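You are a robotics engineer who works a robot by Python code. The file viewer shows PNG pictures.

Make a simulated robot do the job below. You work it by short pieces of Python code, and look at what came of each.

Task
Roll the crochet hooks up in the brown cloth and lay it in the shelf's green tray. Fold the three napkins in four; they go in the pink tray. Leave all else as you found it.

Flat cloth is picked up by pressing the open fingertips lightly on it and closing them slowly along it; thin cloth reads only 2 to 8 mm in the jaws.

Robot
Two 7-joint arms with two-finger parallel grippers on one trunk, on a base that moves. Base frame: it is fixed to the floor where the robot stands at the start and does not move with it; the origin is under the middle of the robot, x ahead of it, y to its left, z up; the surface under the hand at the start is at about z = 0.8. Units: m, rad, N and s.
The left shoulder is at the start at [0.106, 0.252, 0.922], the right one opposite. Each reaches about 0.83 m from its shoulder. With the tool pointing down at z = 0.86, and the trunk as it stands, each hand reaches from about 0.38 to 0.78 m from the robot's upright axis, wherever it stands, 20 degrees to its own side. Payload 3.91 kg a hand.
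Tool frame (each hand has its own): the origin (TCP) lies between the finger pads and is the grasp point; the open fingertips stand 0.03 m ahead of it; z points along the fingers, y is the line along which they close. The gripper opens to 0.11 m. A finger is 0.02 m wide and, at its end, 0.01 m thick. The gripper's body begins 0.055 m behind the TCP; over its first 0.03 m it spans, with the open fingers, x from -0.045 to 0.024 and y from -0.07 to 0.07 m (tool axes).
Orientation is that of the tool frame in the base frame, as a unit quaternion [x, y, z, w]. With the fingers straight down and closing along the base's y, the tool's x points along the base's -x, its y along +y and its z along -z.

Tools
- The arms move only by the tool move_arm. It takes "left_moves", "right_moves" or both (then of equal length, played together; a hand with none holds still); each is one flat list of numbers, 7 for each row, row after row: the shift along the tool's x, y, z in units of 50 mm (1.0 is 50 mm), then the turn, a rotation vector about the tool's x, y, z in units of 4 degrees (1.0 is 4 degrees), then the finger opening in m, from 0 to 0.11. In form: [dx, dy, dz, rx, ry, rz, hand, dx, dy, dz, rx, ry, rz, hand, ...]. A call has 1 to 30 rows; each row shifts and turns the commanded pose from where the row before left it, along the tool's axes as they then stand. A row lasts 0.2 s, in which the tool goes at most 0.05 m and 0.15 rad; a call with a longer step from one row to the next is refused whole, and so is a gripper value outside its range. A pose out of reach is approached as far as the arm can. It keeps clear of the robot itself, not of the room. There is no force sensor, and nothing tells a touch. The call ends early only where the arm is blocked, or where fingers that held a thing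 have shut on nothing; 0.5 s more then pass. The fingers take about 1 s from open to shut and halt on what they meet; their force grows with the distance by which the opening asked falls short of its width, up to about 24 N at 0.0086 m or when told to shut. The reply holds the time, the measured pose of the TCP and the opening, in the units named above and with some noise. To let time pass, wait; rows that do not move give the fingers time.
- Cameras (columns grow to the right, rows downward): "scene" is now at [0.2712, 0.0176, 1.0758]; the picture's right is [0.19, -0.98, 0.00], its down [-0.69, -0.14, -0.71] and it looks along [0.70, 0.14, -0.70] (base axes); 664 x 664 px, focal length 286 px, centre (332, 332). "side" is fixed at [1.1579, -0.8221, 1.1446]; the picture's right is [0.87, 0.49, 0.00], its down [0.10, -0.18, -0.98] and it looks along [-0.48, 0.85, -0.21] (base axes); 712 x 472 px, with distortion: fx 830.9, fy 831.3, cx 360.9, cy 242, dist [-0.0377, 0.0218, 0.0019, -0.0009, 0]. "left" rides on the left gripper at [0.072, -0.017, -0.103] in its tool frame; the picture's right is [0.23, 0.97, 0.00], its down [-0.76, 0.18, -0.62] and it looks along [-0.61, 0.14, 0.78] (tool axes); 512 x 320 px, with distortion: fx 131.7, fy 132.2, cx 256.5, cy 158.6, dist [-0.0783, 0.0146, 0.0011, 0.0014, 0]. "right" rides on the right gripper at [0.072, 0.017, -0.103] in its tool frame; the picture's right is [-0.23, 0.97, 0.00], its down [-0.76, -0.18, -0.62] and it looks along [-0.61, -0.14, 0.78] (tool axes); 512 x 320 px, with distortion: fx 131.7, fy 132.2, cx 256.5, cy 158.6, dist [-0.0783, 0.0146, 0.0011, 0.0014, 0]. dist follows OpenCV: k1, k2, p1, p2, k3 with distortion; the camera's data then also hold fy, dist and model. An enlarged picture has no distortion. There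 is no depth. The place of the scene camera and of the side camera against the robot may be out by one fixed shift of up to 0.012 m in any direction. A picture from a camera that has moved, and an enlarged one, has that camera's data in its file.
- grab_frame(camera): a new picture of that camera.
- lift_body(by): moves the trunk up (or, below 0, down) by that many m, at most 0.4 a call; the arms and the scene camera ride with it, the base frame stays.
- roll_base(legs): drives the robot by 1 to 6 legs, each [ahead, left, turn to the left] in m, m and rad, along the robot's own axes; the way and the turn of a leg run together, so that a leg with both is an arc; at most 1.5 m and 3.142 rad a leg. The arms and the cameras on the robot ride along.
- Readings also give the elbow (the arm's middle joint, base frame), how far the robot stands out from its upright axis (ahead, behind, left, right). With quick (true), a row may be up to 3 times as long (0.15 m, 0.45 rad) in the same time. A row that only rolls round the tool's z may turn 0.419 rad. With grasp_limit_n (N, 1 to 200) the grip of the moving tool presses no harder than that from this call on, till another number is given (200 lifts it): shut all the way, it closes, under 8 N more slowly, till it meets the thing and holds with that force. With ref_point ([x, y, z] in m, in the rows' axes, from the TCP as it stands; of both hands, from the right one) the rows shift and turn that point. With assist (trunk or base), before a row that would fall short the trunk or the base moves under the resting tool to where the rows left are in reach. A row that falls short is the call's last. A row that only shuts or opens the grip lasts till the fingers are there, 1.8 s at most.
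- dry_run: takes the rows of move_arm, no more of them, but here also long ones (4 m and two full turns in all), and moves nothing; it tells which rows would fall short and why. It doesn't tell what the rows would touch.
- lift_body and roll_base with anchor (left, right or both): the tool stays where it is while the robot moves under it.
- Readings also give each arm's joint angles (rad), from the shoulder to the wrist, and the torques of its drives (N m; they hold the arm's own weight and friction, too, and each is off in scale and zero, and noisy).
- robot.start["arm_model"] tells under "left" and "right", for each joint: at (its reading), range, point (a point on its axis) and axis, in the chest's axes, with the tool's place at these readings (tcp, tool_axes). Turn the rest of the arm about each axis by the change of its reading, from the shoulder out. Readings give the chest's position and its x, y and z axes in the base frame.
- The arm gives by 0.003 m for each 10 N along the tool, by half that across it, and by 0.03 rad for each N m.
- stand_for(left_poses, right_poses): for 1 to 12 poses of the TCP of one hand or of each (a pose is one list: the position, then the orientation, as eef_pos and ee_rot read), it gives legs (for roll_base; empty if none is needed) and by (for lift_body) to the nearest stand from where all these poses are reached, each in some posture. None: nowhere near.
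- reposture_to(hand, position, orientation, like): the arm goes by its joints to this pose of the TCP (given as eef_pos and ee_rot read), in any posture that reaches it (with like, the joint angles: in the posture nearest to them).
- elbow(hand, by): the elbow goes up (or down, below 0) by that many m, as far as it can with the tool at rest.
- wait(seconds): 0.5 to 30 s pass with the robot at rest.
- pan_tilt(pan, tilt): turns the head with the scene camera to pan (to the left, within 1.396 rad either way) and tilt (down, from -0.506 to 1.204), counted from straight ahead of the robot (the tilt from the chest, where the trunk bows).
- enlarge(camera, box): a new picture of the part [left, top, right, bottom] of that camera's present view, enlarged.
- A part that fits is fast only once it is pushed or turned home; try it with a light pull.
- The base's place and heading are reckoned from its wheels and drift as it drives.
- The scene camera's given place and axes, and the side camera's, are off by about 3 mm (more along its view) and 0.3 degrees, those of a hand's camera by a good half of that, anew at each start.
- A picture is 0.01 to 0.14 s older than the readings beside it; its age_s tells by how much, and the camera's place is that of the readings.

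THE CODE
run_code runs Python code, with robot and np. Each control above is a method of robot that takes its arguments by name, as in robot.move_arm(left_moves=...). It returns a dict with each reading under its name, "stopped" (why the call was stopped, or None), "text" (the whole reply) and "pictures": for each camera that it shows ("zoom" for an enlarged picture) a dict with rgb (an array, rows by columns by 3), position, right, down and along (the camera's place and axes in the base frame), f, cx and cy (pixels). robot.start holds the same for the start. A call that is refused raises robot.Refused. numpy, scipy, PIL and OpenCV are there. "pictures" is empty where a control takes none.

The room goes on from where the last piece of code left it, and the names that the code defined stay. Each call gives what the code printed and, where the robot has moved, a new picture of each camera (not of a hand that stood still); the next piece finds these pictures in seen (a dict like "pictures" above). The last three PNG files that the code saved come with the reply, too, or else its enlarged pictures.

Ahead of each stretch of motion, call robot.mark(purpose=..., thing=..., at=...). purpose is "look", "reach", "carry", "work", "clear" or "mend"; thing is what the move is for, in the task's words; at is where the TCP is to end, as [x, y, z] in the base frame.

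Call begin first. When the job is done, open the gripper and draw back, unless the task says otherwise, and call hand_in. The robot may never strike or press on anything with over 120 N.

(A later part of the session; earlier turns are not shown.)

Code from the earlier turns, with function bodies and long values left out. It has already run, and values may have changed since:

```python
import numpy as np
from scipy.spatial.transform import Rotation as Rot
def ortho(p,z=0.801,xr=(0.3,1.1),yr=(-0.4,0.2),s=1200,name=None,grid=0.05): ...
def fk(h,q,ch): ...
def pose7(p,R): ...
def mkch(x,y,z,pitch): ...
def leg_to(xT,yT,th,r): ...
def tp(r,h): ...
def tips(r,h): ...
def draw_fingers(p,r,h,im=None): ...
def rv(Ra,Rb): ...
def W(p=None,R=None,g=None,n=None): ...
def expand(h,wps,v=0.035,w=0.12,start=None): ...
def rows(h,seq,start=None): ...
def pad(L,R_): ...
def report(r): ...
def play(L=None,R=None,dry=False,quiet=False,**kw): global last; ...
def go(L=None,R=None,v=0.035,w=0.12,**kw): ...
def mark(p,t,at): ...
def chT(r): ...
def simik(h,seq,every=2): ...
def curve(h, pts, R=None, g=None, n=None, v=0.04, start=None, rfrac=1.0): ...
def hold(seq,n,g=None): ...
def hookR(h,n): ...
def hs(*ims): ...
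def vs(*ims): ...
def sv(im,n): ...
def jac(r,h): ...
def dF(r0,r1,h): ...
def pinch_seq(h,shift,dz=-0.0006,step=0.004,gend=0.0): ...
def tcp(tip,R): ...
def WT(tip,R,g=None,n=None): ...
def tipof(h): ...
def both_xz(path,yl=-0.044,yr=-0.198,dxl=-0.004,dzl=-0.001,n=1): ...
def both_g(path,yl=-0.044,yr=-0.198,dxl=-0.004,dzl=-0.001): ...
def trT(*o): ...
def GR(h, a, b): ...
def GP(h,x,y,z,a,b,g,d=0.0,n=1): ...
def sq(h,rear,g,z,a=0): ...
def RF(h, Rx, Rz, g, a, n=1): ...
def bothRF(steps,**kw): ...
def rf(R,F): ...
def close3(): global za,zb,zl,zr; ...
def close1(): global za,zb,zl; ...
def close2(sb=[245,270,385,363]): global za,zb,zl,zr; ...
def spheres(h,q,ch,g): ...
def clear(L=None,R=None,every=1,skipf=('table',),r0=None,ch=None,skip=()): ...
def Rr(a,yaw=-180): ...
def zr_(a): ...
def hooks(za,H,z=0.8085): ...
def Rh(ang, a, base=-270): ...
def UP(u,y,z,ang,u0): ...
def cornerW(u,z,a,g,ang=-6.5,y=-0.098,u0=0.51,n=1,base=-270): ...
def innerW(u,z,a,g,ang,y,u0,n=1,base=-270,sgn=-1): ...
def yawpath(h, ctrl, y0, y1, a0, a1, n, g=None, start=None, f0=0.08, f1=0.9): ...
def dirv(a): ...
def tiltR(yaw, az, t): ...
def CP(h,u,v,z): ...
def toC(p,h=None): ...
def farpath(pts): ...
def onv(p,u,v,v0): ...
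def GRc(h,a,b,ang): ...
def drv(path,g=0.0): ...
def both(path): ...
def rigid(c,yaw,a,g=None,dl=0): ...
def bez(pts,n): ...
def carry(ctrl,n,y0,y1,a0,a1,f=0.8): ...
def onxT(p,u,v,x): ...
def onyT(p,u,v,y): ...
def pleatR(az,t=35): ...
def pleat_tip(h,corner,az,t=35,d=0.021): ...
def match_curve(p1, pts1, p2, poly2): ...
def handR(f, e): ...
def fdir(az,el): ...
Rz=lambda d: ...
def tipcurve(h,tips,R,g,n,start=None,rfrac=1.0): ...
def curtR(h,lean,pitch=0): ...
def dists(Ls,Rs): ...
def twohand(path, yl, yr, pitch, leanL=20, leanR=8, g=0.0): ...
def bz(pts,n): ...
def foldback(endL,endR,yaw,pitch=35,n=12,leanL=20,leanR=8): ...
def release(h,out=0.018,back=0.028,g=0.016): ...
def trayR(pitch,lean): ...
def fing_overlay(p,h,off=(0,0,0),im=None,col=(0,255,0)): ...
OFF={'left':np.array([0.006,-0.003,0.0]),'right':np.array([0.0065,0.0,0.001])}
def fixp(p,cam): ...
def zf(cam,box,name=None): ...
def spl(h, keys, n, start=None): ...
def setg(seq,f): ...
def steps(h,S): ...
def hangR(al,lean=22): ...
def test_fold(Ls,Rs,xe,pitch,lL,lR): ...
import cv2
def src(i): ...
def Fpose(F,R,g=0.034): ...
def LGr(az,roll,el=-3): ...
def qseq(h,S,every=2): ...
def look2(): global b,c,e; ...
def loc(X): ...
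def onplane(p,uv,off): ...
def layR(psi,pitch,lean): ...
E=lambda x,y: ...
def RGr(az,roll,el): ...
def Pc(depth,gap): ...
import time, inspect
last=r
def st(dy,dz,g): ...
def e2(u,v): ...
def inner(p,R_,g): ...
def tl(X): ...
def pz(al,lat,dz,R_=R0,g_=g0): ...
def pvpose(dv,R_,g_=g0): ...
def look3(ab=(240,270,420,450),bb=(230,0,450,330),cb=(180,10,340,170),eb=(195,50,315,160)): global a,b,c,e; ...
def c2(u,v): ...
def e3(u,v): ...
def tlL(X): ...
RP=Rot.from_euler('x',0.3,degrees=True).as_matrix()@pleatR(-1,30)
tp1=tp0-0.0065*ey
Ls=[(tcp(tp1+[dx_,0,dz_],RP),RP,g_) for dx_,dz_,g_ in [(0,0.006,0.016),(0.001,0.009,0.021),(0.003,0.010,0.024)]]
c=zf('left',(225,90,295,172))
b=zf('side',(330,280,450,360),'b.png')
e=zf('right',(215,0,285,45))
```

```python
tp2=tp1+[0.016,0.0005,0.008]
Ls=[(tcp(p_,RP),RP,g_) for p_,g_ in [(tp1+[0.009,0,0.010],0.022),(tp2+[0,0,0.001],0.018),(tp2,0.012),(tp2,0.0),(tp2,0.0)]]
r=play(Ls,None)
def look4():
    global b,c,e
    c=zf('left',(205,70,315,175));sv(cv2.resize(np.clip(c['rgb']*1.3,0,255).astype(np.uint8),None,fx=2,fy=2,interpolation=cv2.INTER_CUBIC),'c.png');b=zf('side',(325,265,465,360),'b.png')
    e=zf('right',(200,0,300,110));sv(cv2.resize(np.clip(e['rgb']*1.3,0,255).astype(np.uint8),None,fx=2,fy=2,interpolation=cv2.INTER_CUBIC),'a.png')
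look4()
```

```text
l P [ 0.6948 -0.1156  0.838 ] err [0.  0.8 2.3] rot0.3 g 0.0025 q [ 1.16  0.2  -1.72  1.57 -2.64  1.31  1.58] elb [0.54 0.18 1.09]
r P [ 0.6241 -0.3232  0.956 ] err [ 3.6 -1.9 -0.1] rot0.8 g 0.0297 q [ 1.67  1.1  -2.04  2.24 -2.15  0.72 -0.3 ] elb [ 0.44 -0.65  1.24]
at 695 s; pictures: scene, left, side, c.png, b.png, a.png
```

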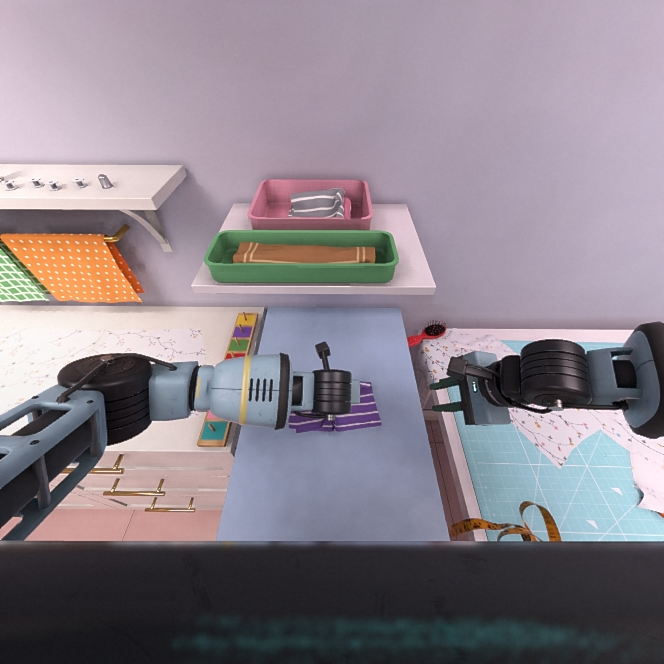

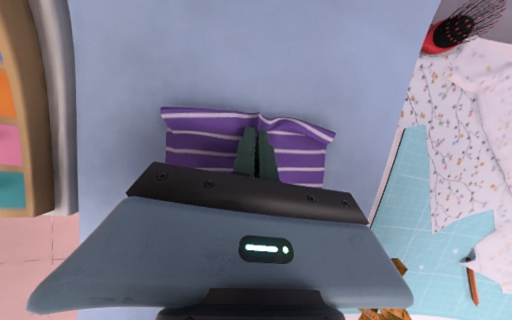

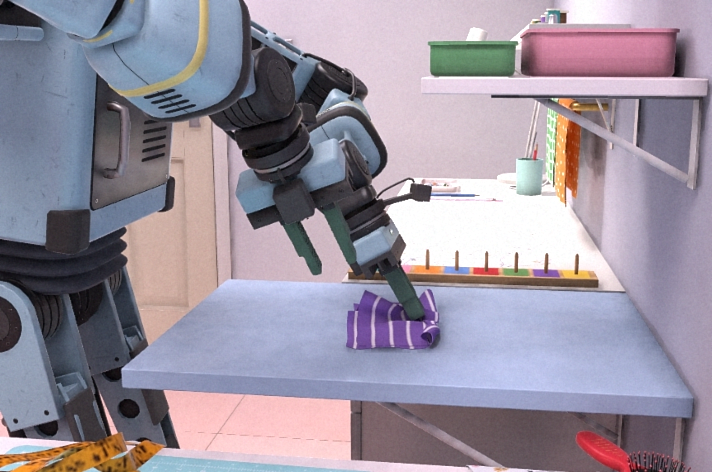

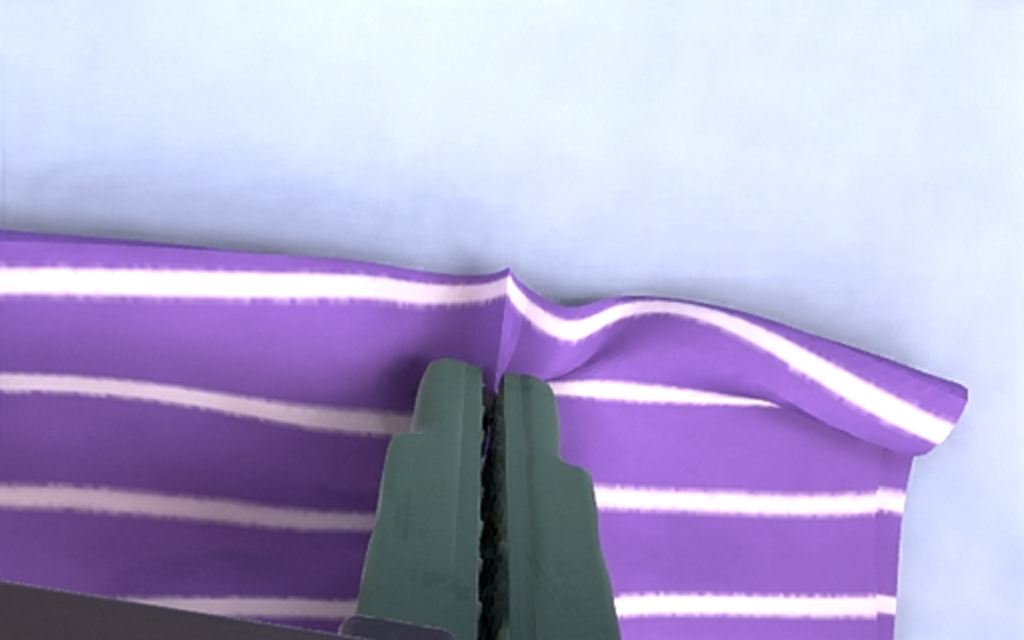

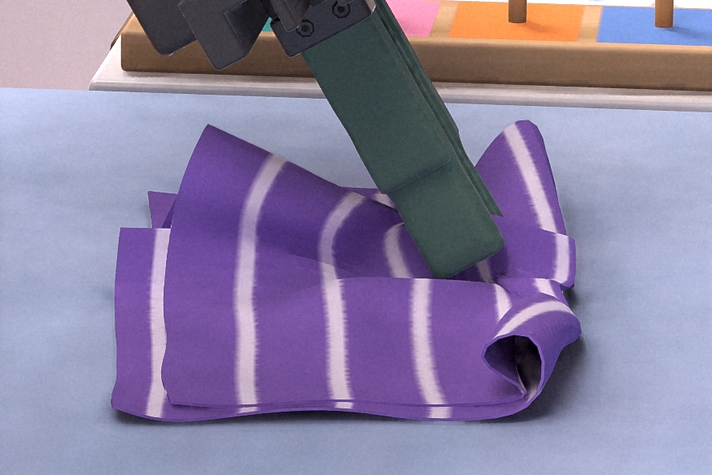

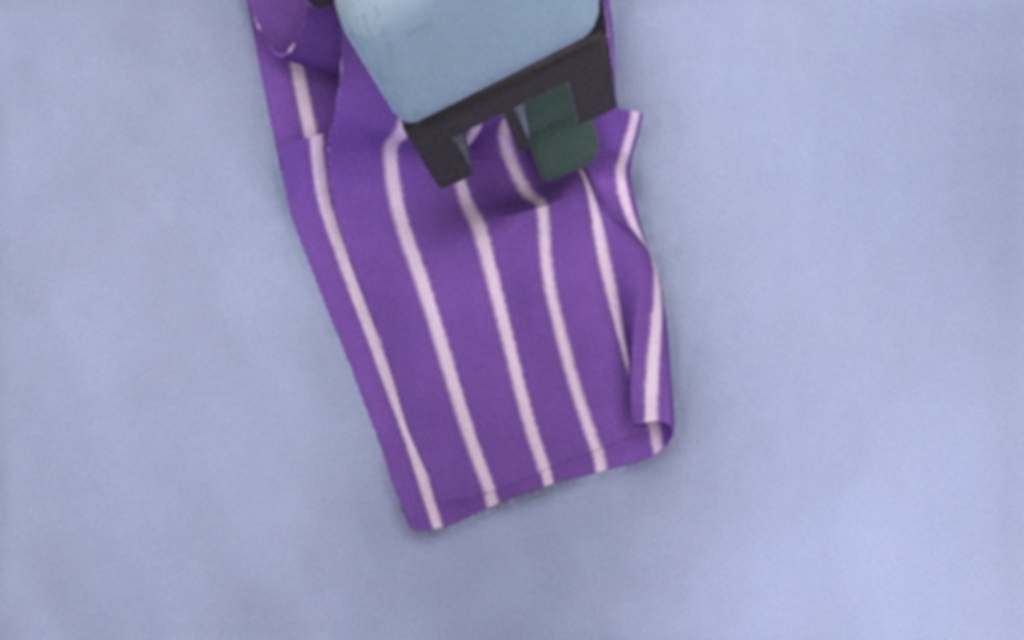

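```python
d=zf('scene',(278,365,390,445),'a.png');b=zf('side',(330,275,450,360),'b.png');c=zf('left',(150,90,350,200));e=zf('right',(205,0,290,100))
i1=ortho(c,0.805,(0.59,0.76),(-0.24,0.02),2400,None,0.02);i2=ortho(d,0.803,(0.59,0.76),(-0.24,0.02),2400,None,0.02)
sv(hs(i1,i2),'c.png')
```

```text
at 695 s; pictures: a.png, b.png, c.png
```

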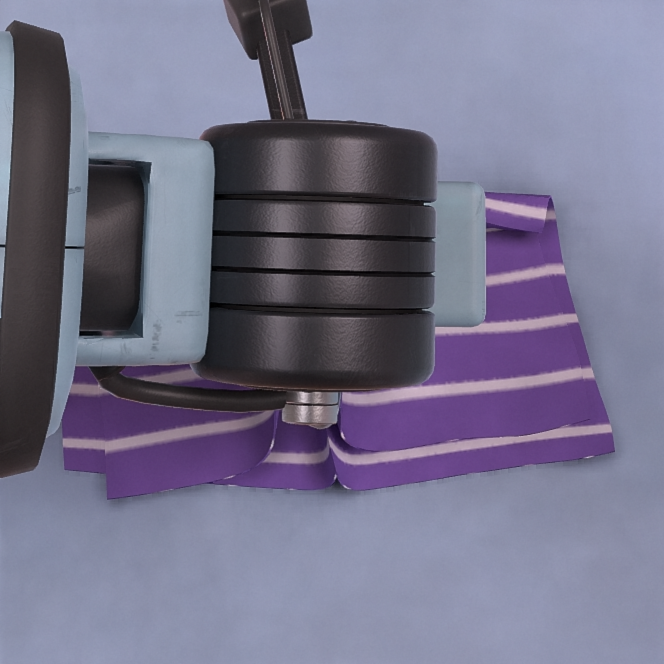

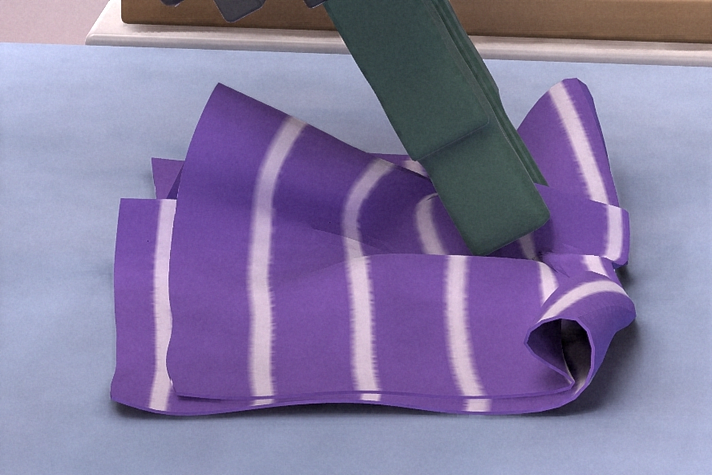

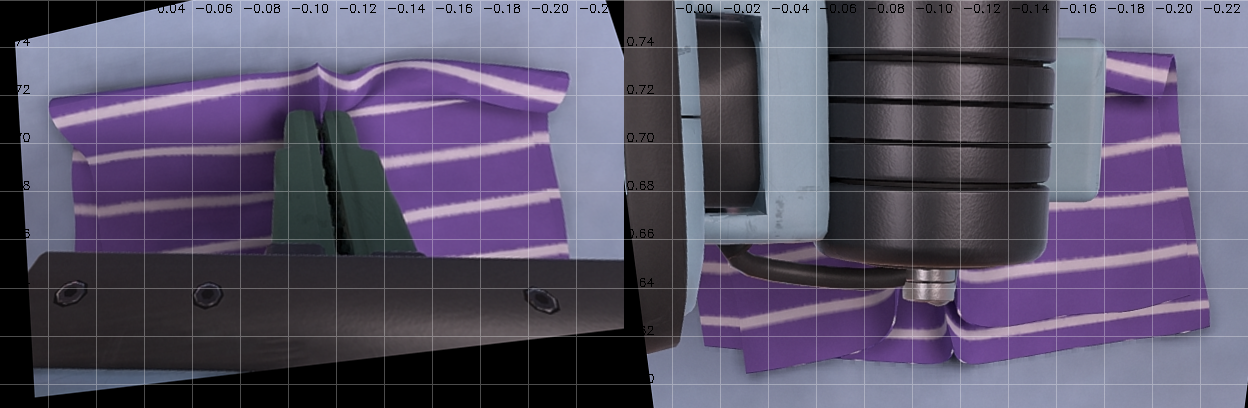

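```python
Ls=[(tcp(tp2+[dx_,0,dz_],RP),RP,g_) for dx_,dz_,g_ in [(0,0,0.012),(-0.002,0.002,0.024),(-0.007,0.005,0.034),(-0.012,0.007,0.040)]]
r=play(Ls,None);time.sleep(0.5)
def look5():
    global b,c,d,e
    d=zf('scene',(278,365,390,445));b=zf('side',(330,275,450,360),'b.png');c=zf('left',(150,70,360,200));e=zf('right',(205,0,290,100))
    i1=ortho(c,0.805,(0.59,0.76),(-0.25,0.02),2400,None,0.02);i2=ortho(d,0.803,(0.59,0.76),(-0.25,0.02),2400,None,0.02)
    sv(hs(i1,i2),'a.png');c_=zf('left',(205,80,315,175));sv(cv2.resize(np.clip(c_['rgb']*1.3,0,255).astype(np.uint8),None,fx=2,fy=2,interpolation=cv2.INTER_CUBIC),'c.png')
look5()
```

```text
l P [ 0.6826 -0.1147  0.845 ] err [-0.2  1.7  2.3] rot0.3 g 0.0395 q [ 1.16  0.21 -1.72  1.62 -2.65  1.35  1.61] elb [0.54 0.18 1.09]
r P [ 0.6241 -0.3232  0.9561] err [ 3.6 -1.9 -0. ] rot0.8 g 0.0297 q [ 1.67  1.1  -2.04  2.24 -2.15  0.72 -0.3 ] elb [ 0.44 -0.65  1.24]
at 696 s; pictures: scene, left, side, b.png, a.png, c.png
```

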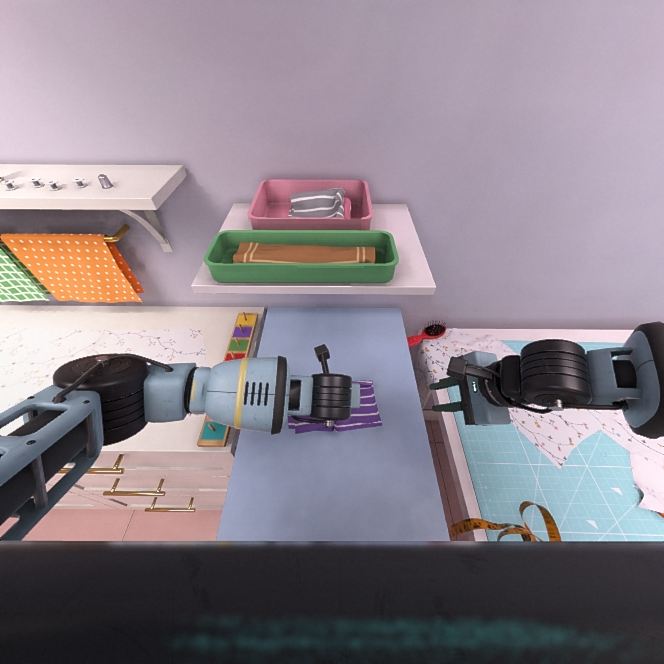

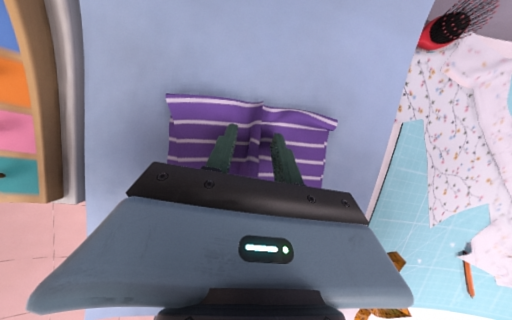

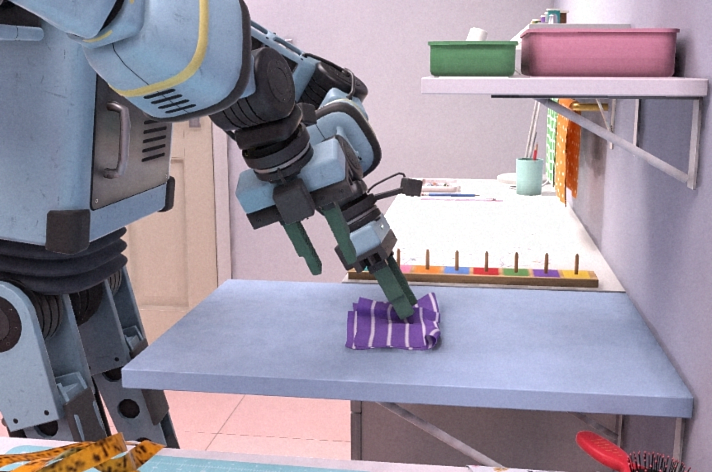

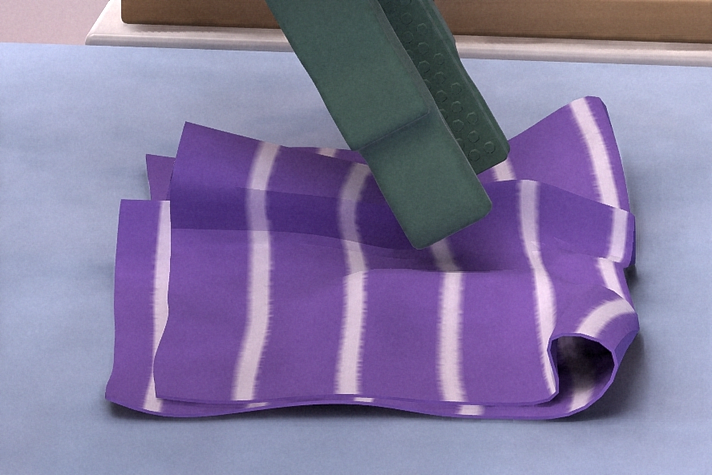

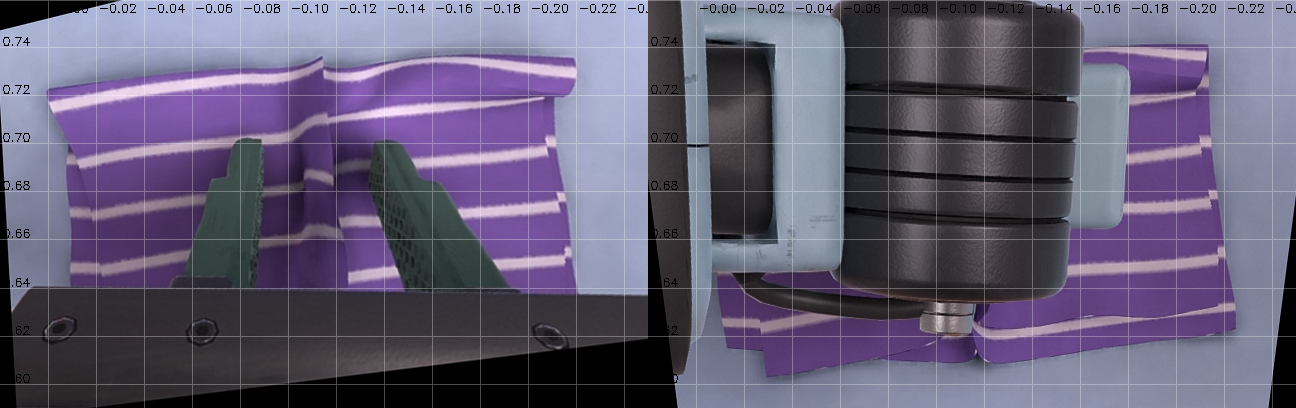

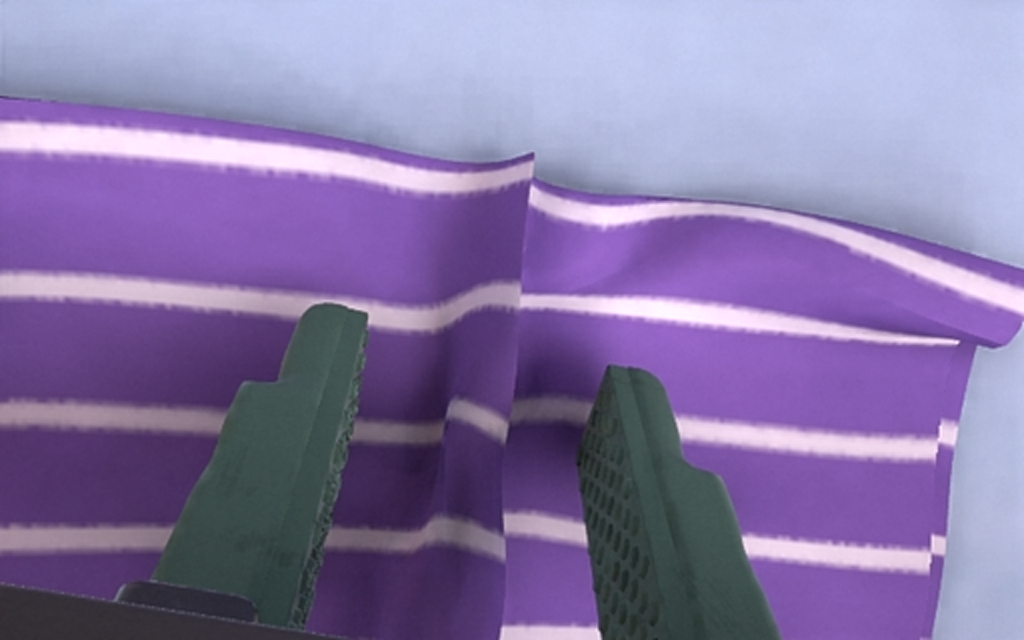

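```python
RP=Rot.from_euler('x',0.3,degrees=True).as_matrix()@pleatR(3,30);ey=dirv(93)
tp3=pleat_tip('left',np.array([0.660,-0.1140]),3,30,0.0);tp3[2]-=0.0033;print(tp3)
Ls=tipcurve('left',[tp3+[0.004,0,0.02],tp3+[0,0,0.010]],RP,0.046,4)
Ls+=[(tcp(tp3+[0,0,0.004],RP),RP,0.046),(tcp(tp3,RP),RP,0.046),(tcp(tp3,RP),RP,0.046)]
Ls+=[(tcp(tp3,RP),RP,g_) for g_ in np.linspace(0.051,0.086,8)]
clear(Ls,None)
mark('mend','purple napkin',Ls[-1][0])
r=play(Ls,None);look5()
```

```text
[ 0.6679 -0.1136  0.8014]
{} jointmargin {'left': np.float64(0.3)}
l P [ 0.6527 -0.1153  0.8324] err [-0.3 -0.8  5. ] rot0.3 g 0.0857 q [ 1.12  0.2  -1.75  1.67 -2.7   1.43  1.72] elb [0.54 0.18 1.08]
r P [ 0.6239 -0.3233  0.9561] err [ 3.4 -2.  -0. ] rot0.8 g 0.0297 q [ 1.67  1.1  -2.04  2.24 -2.15  0.72 -0.3 ] elb [ 0.44 -0.65  1.24]
at 700 s; pictures: scene, left, side, b.png, a.png, c.png
```

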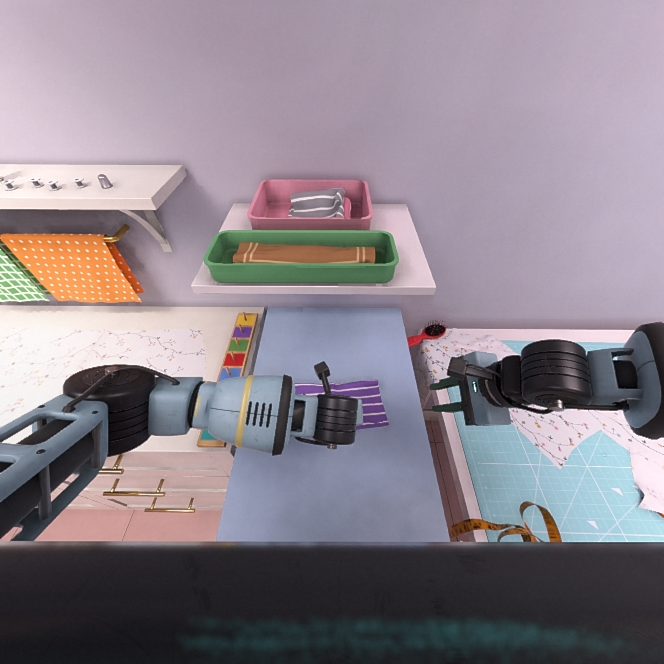

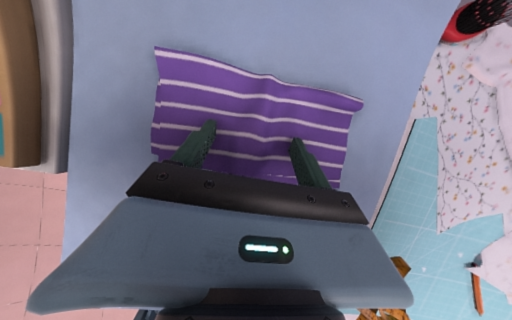

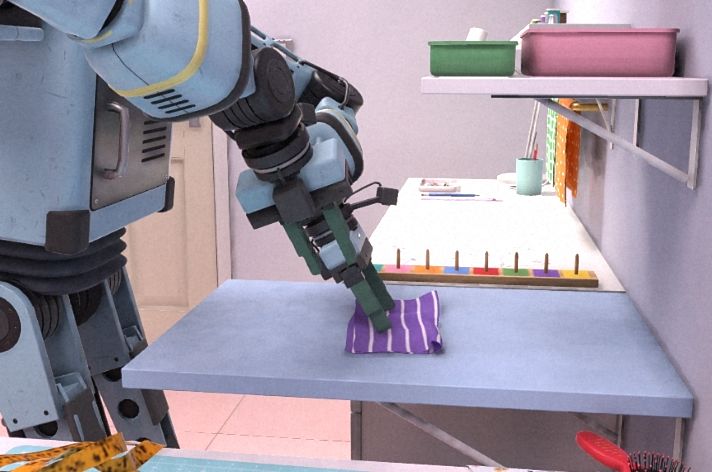

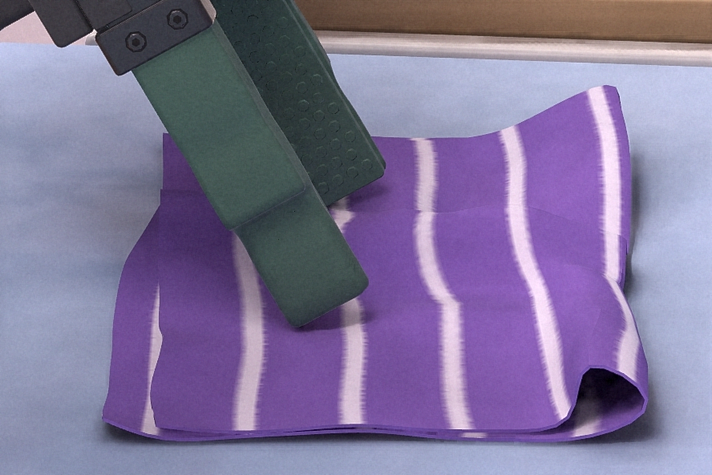

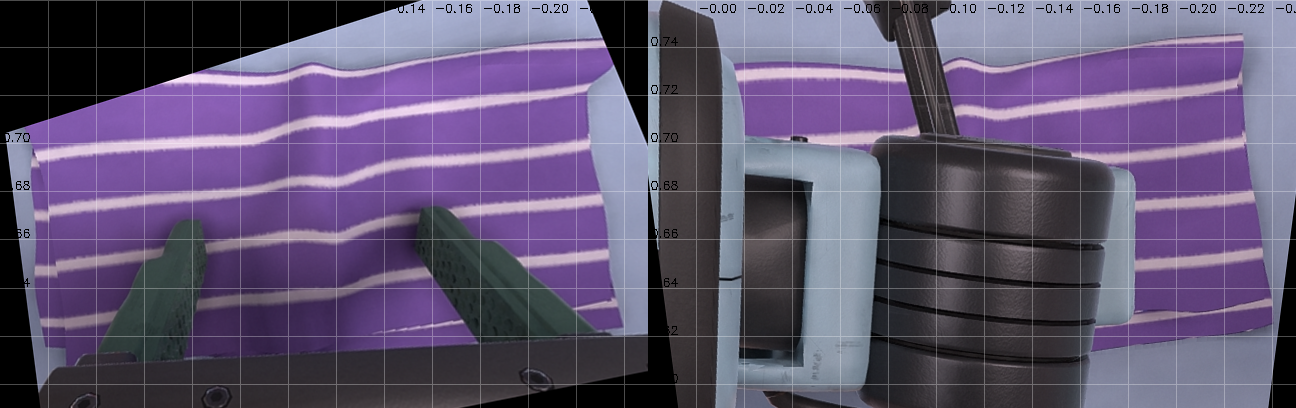

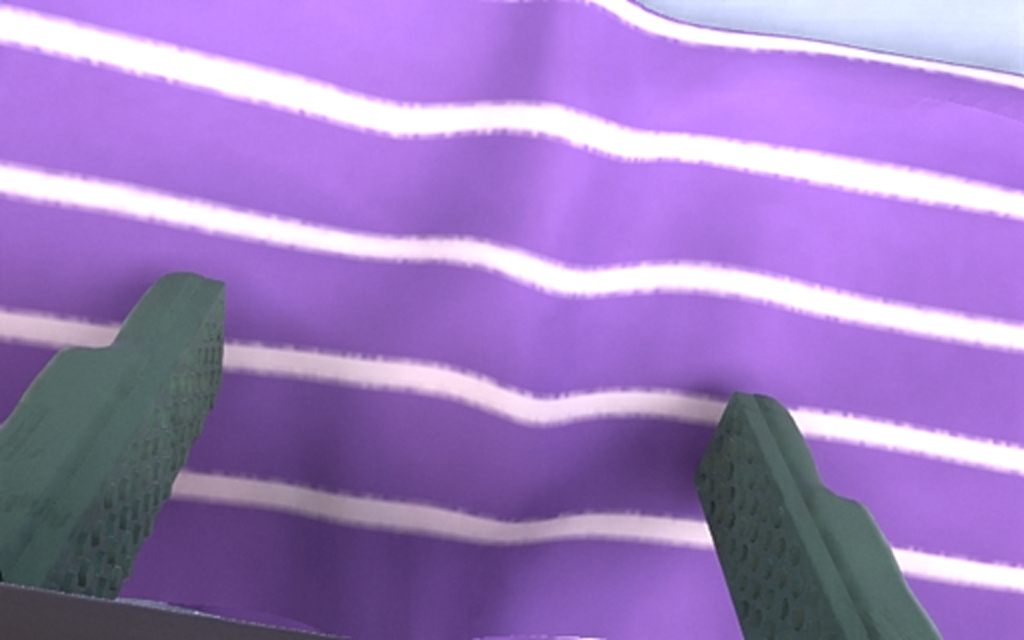

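```python
Ls=[(tcp(tp3+dy_*ey+[0,0,dz_],RP),RP,g_) for dy_,dz_,g_ in [(0.002,0.0008,0.090),(0.004,0.0012,0.094),(0.006,0.0015,0.098),(0.006,0.006,0.098),(0.005,0.016,0.09)]]
r=play(Ls,None)
def look5():
    global b,c,d,e
    d=zf('scene',(272,362,396,445));b=zf('side',(330,275,460,362),'b.png');c=zf('left',(130,30,380,200));e=zf('right',(205,0,290,100))
    i1=ortho(c,0.805,(0.59,0.76),(-0.25,0.02),2400,None,0.02);i2=ortho(d,0.803,(0.59,0.76),(-0.25,0.02),2400,None,0.02)
    sv(hs(i1,i2),'a.png');c_=zf('left',(205,70,315,175));sv(cv2.resize(np.clip(c_['rgb']*1.2,0,255).astype(np.uint8),None,fx=2,fy=2,interpolation=cv2.INTER_CUBIC),'c.png')
look5()
```

```text
l P [ 0.653  -0.1087  0.8459] err [0.3 0.8 2.5] rot0.3 g 0.0893 q [ 1.14  0.22 -1.73  1.72 -2.68  1.46  1.71] elb [0.54 0.19 1.08]
r P [ 0.6242 -0.3232  0.9563] err [ 3.7 -2.   0.2] rot0.8 g 0.0297 q [ 1.67  1.1  -2.04  2.24 -2.15  0.72 -0.3 ] elb [ 0.44 -0.65  1.24]
at 702 s; pictures: scene, left, side, b.png, a.png, c.png
```

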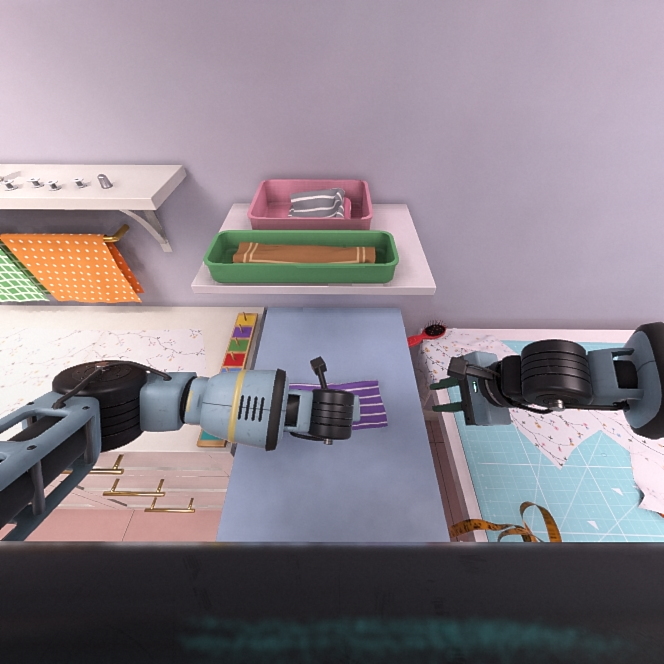

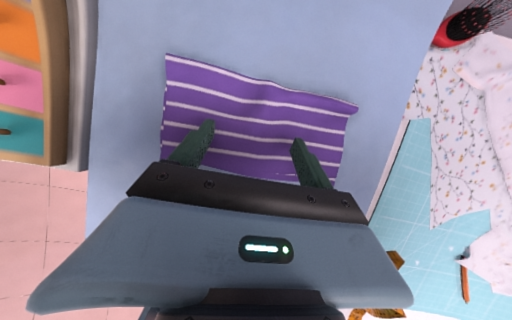

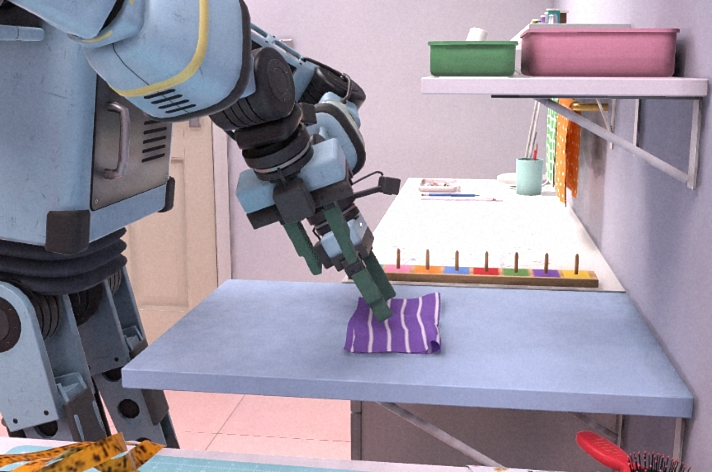

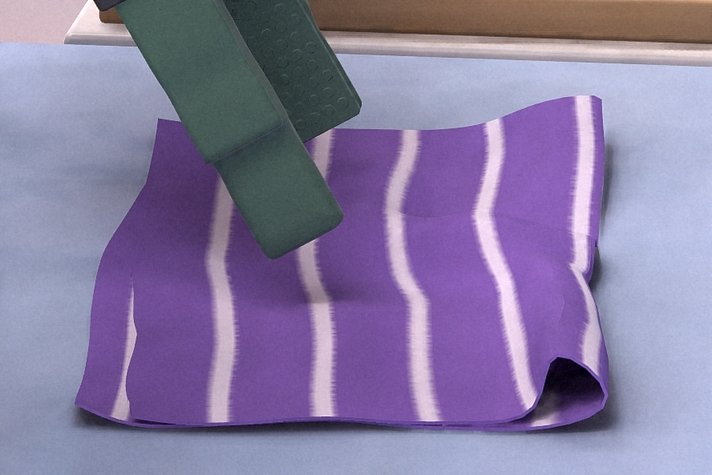

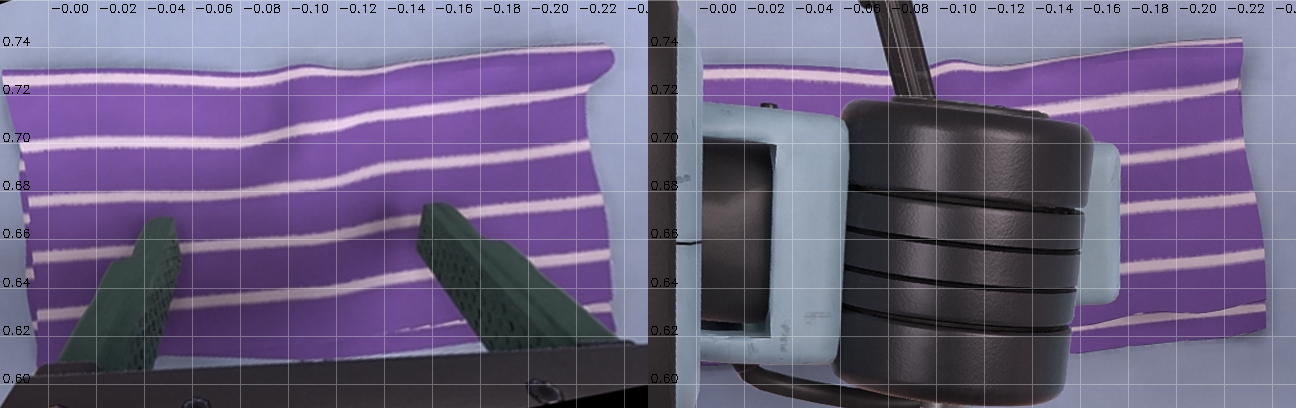

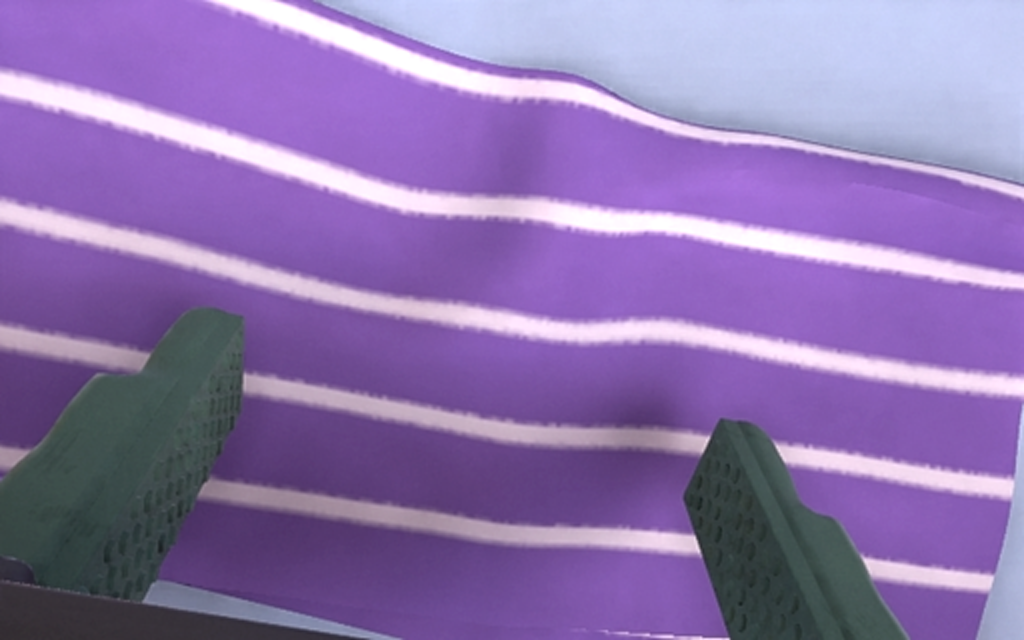

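```python
RP=Rot.from_euler('x',0.3,degrees=True).as_matrix()@pleatR(6,30);ey=dirv(96)
tp0=pleat_tip('left',np.array([0.687,-0.1133]),6,30,0.0);tp0[2]-=0.0033;print(tp0)
Ls=tipcurve('left',[tp0+[-0.004,0,0.018],tp0+[0,0,0.010]],RP,0.074,4)
Ls+=[(tcp(tp0+[0,0,0.004],RP),RP,0.074),(tcp(tp0,RP),RP,0.074)]
clear(Ls,None)
mark('reach','purple napkin',Ls[-1][0])
r=play(Ls,None);look5()
P,R=tp(last,'left');print('pads(still)',[np.round(P+R@[-0.009,s*0.037,0.03]-OFF['left'],4) for s in (1,-1)])
c=zf('left',(130,60,380,200));sv(ortho(c,0.803,(0.64,0.74),(-0.25,0.03),4500,None,0.01),'c.png')
```

```text
[ 0.6949 -0.1125  0.8014]
{} jointmargin {'left': np.float64(0.29)}
l P [ 0.6803 -0.1132  0.8325] err [0.3 0.9 5.1] rot0.3 g 0.0745 q [ 1.13  0.18 -1.71  1.57 -2.67  1.41  1.7 ] elb [0.54 0.17 1.08]
r P [ 0.6238 -0.323   0.9564] err [ 3.4 -1.8  0.3] rot0.8 g 0.0297 q [ 1.67  1.1  -2.04  2.24 -2.15  0.72 -0.3 ] elb [ 0.44 -0.65  1.24]
pads(still) [array([ 0.6854, -0.1461,  0.8019]), array([ 0.6774, -0.0726,  0.8021])]
at 703 s; pictures: scene, left, side, b.png, a.png, c.png
```

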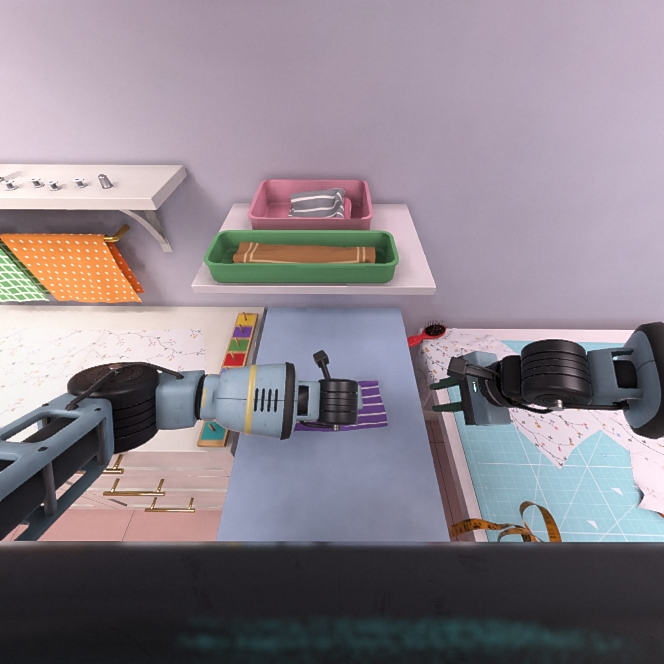

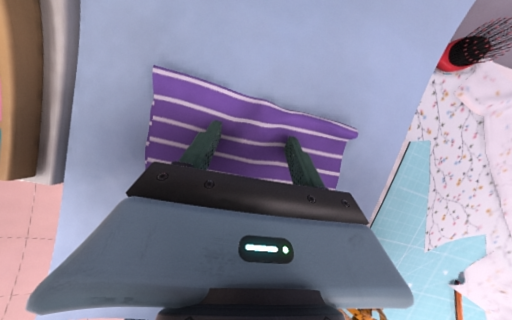

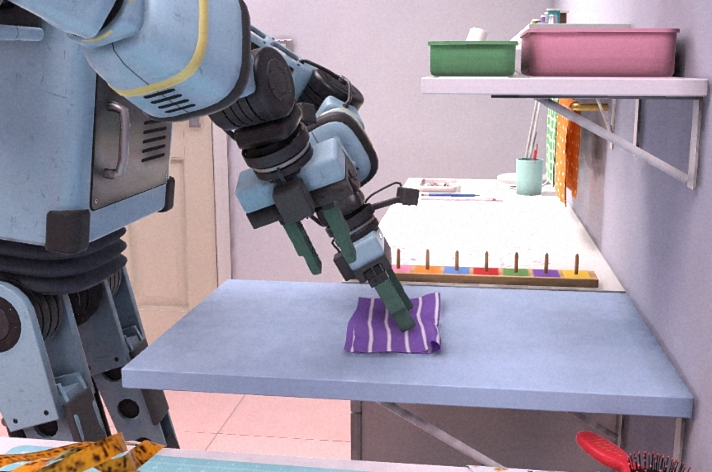

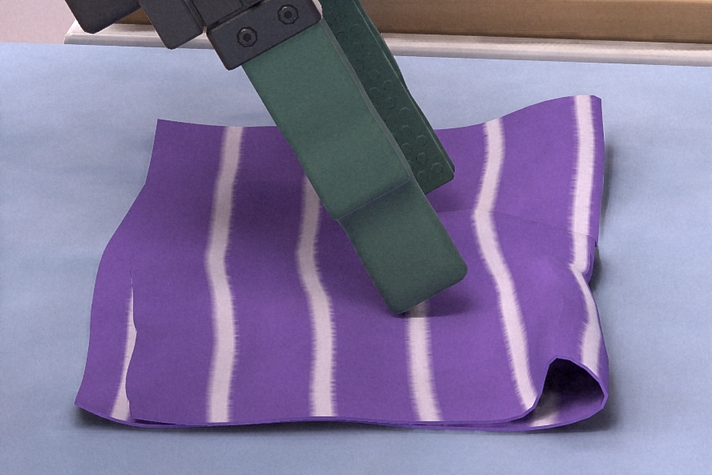

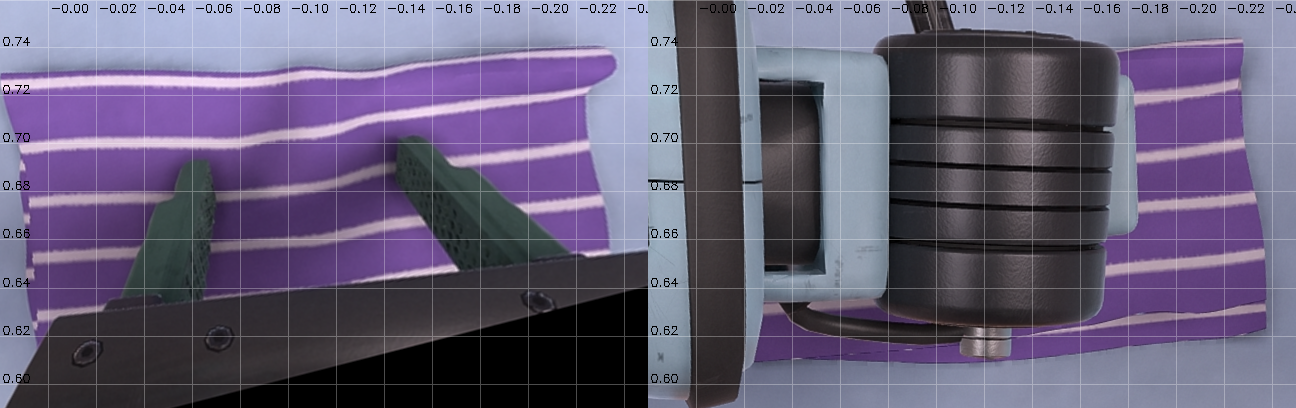

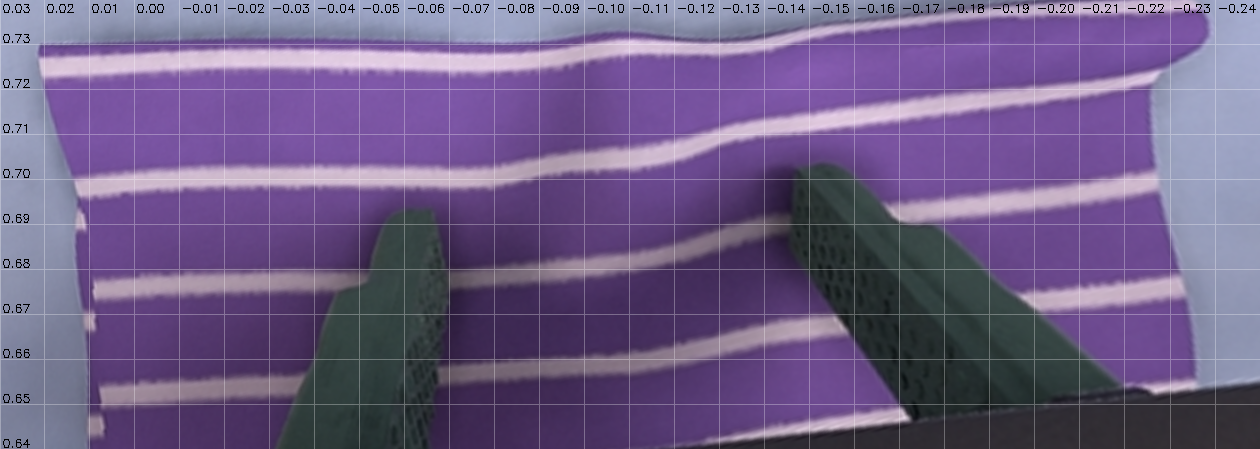

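```python
Ls=[(tcp(tp0,RP),RP,g_) for g_ in np.linspace(0.070,0.028,11)]
r=play(Ls,None);look5()
```

```text
l P [ 0.6802 -0.1143  0.8324] err [ 0.2 -0.1  5. ] rot0.2 g 0.0283 q [ 1.12  0.18 -1.71  1.57 -2.68  1.41  1.7 ] elb [0.54 0.17 1.08]
r P [ 0.6238 -0.3231  0.9561] err [ 3.3 -1.9 -0. ] rot0.8 g 0.0297 q [ 1.67  1.1  -2.04  2.24 -2.15  0.72 -0.3 ] elb [ 0.44 -0.65  1.24]
at 708 s; pictures: scene, left, side, b.png, a.png, c.png
```

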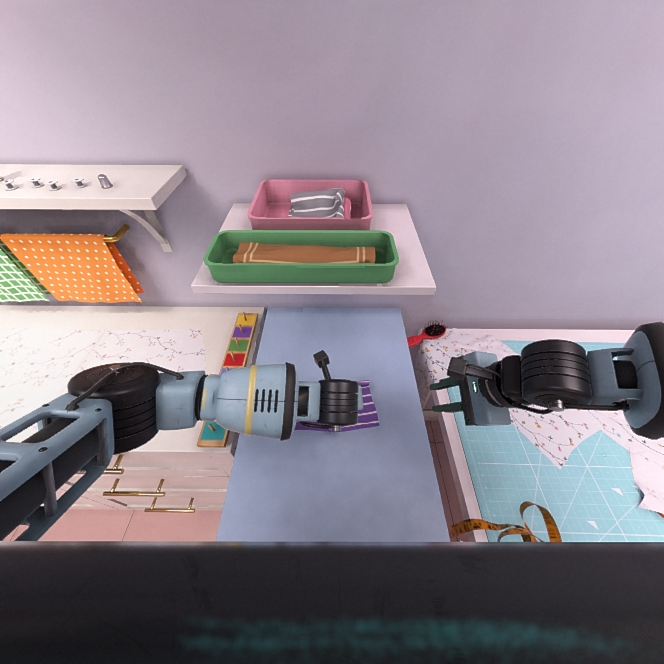

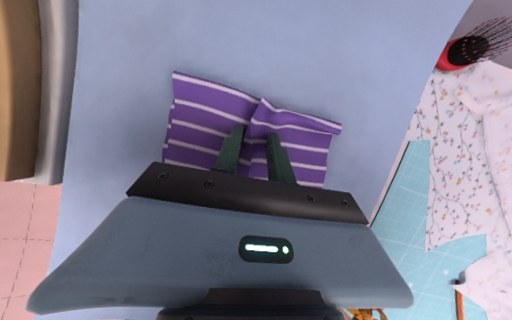

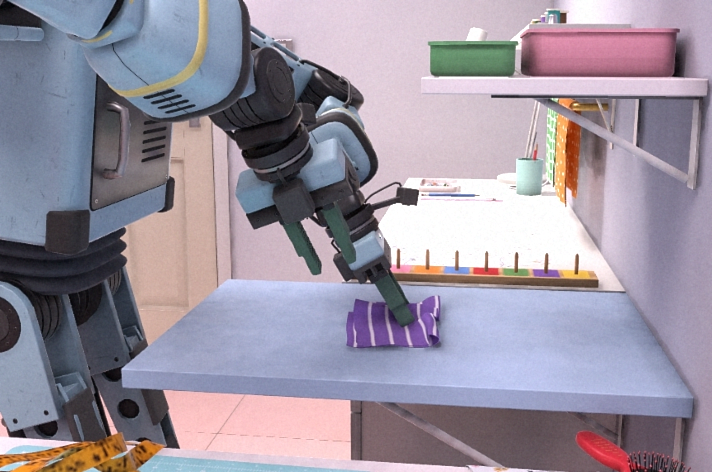

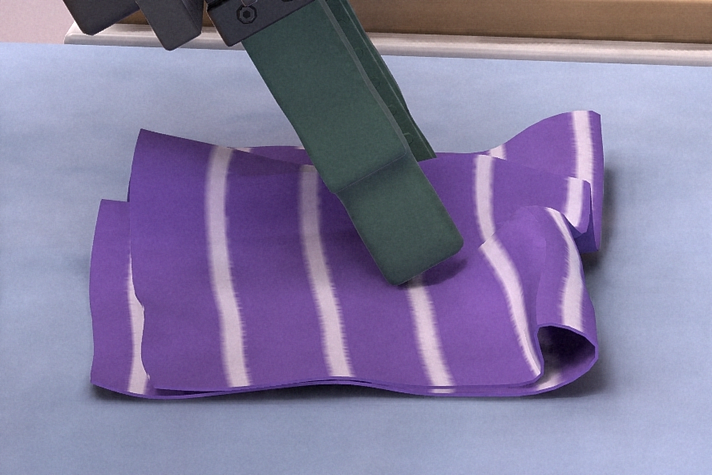

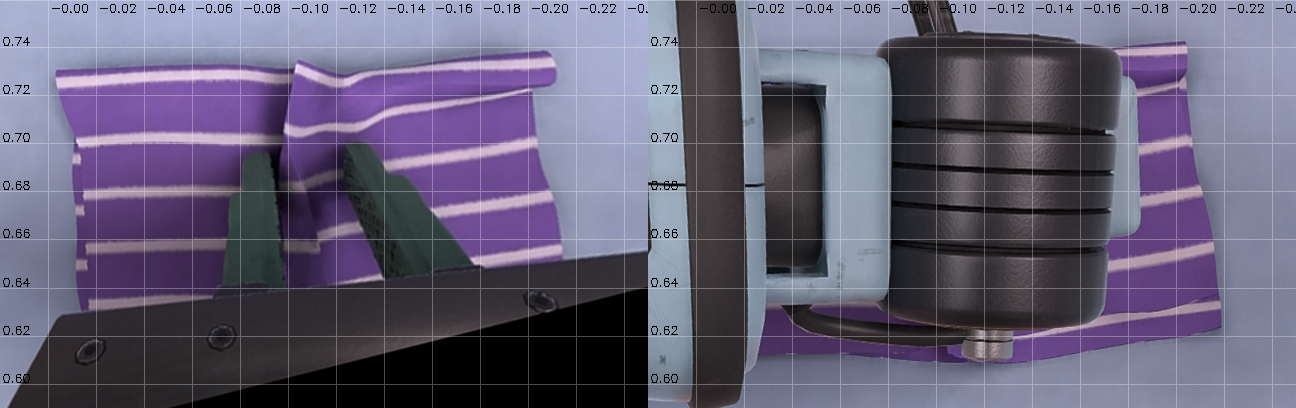

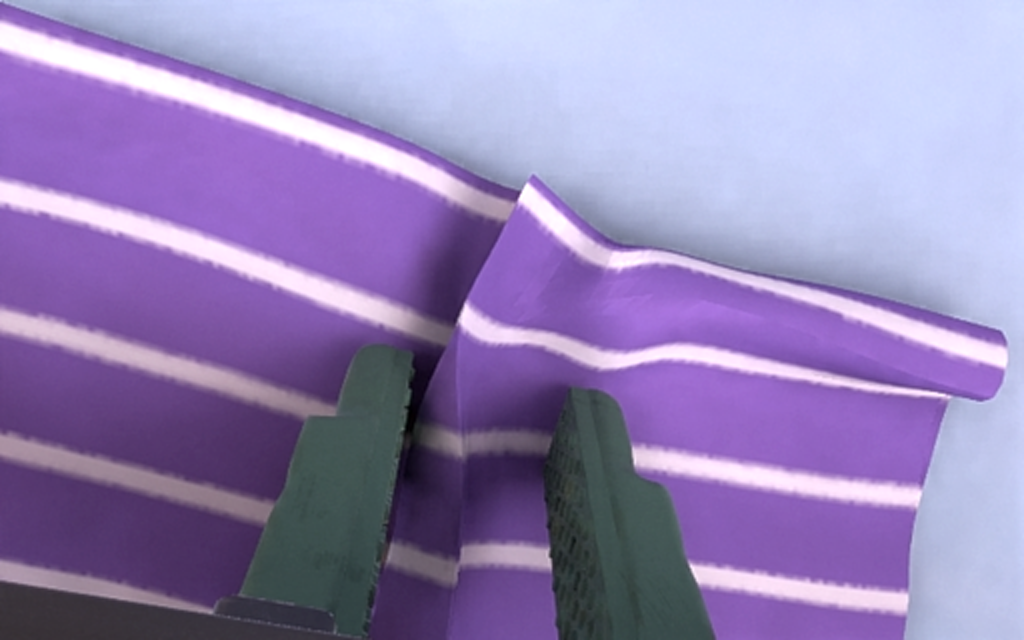

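```python
Ls=[(tcp(tp0+dy_*ey+[0,0,dz_],RP),RP,g_) for dy_,dz_,g_ in [(0.0005,0,0.024),(0.001,0,0.020),(0.0015,0.001,0.016),(0.002,0.003,0.012),(0.002,0.004,0.012)]]
r=play(Ls,None);look5()
```

```text
l P [ 0.6799 -0.1112  0.8338] err [0.1 0.9 2.4] rot0.5 g 0.012 q [ 1.13  0.19 -1.7   1.59 -2.67  1.41  1.7 ] elb [0.54 0.17 1.08]
r P [ 0.6243 -0.3231  0.9563] err [ 3.8 -1.9  0.2] rot0.8 g 0.0297 q [ 1.67  1.1  -2.04  2.24 -2.15  0.72 -0.3 ] elb [ 0.44 -0.65  1.24]
at 710 s; pictures: scene, left, side, b.png, a.png, c.png
```

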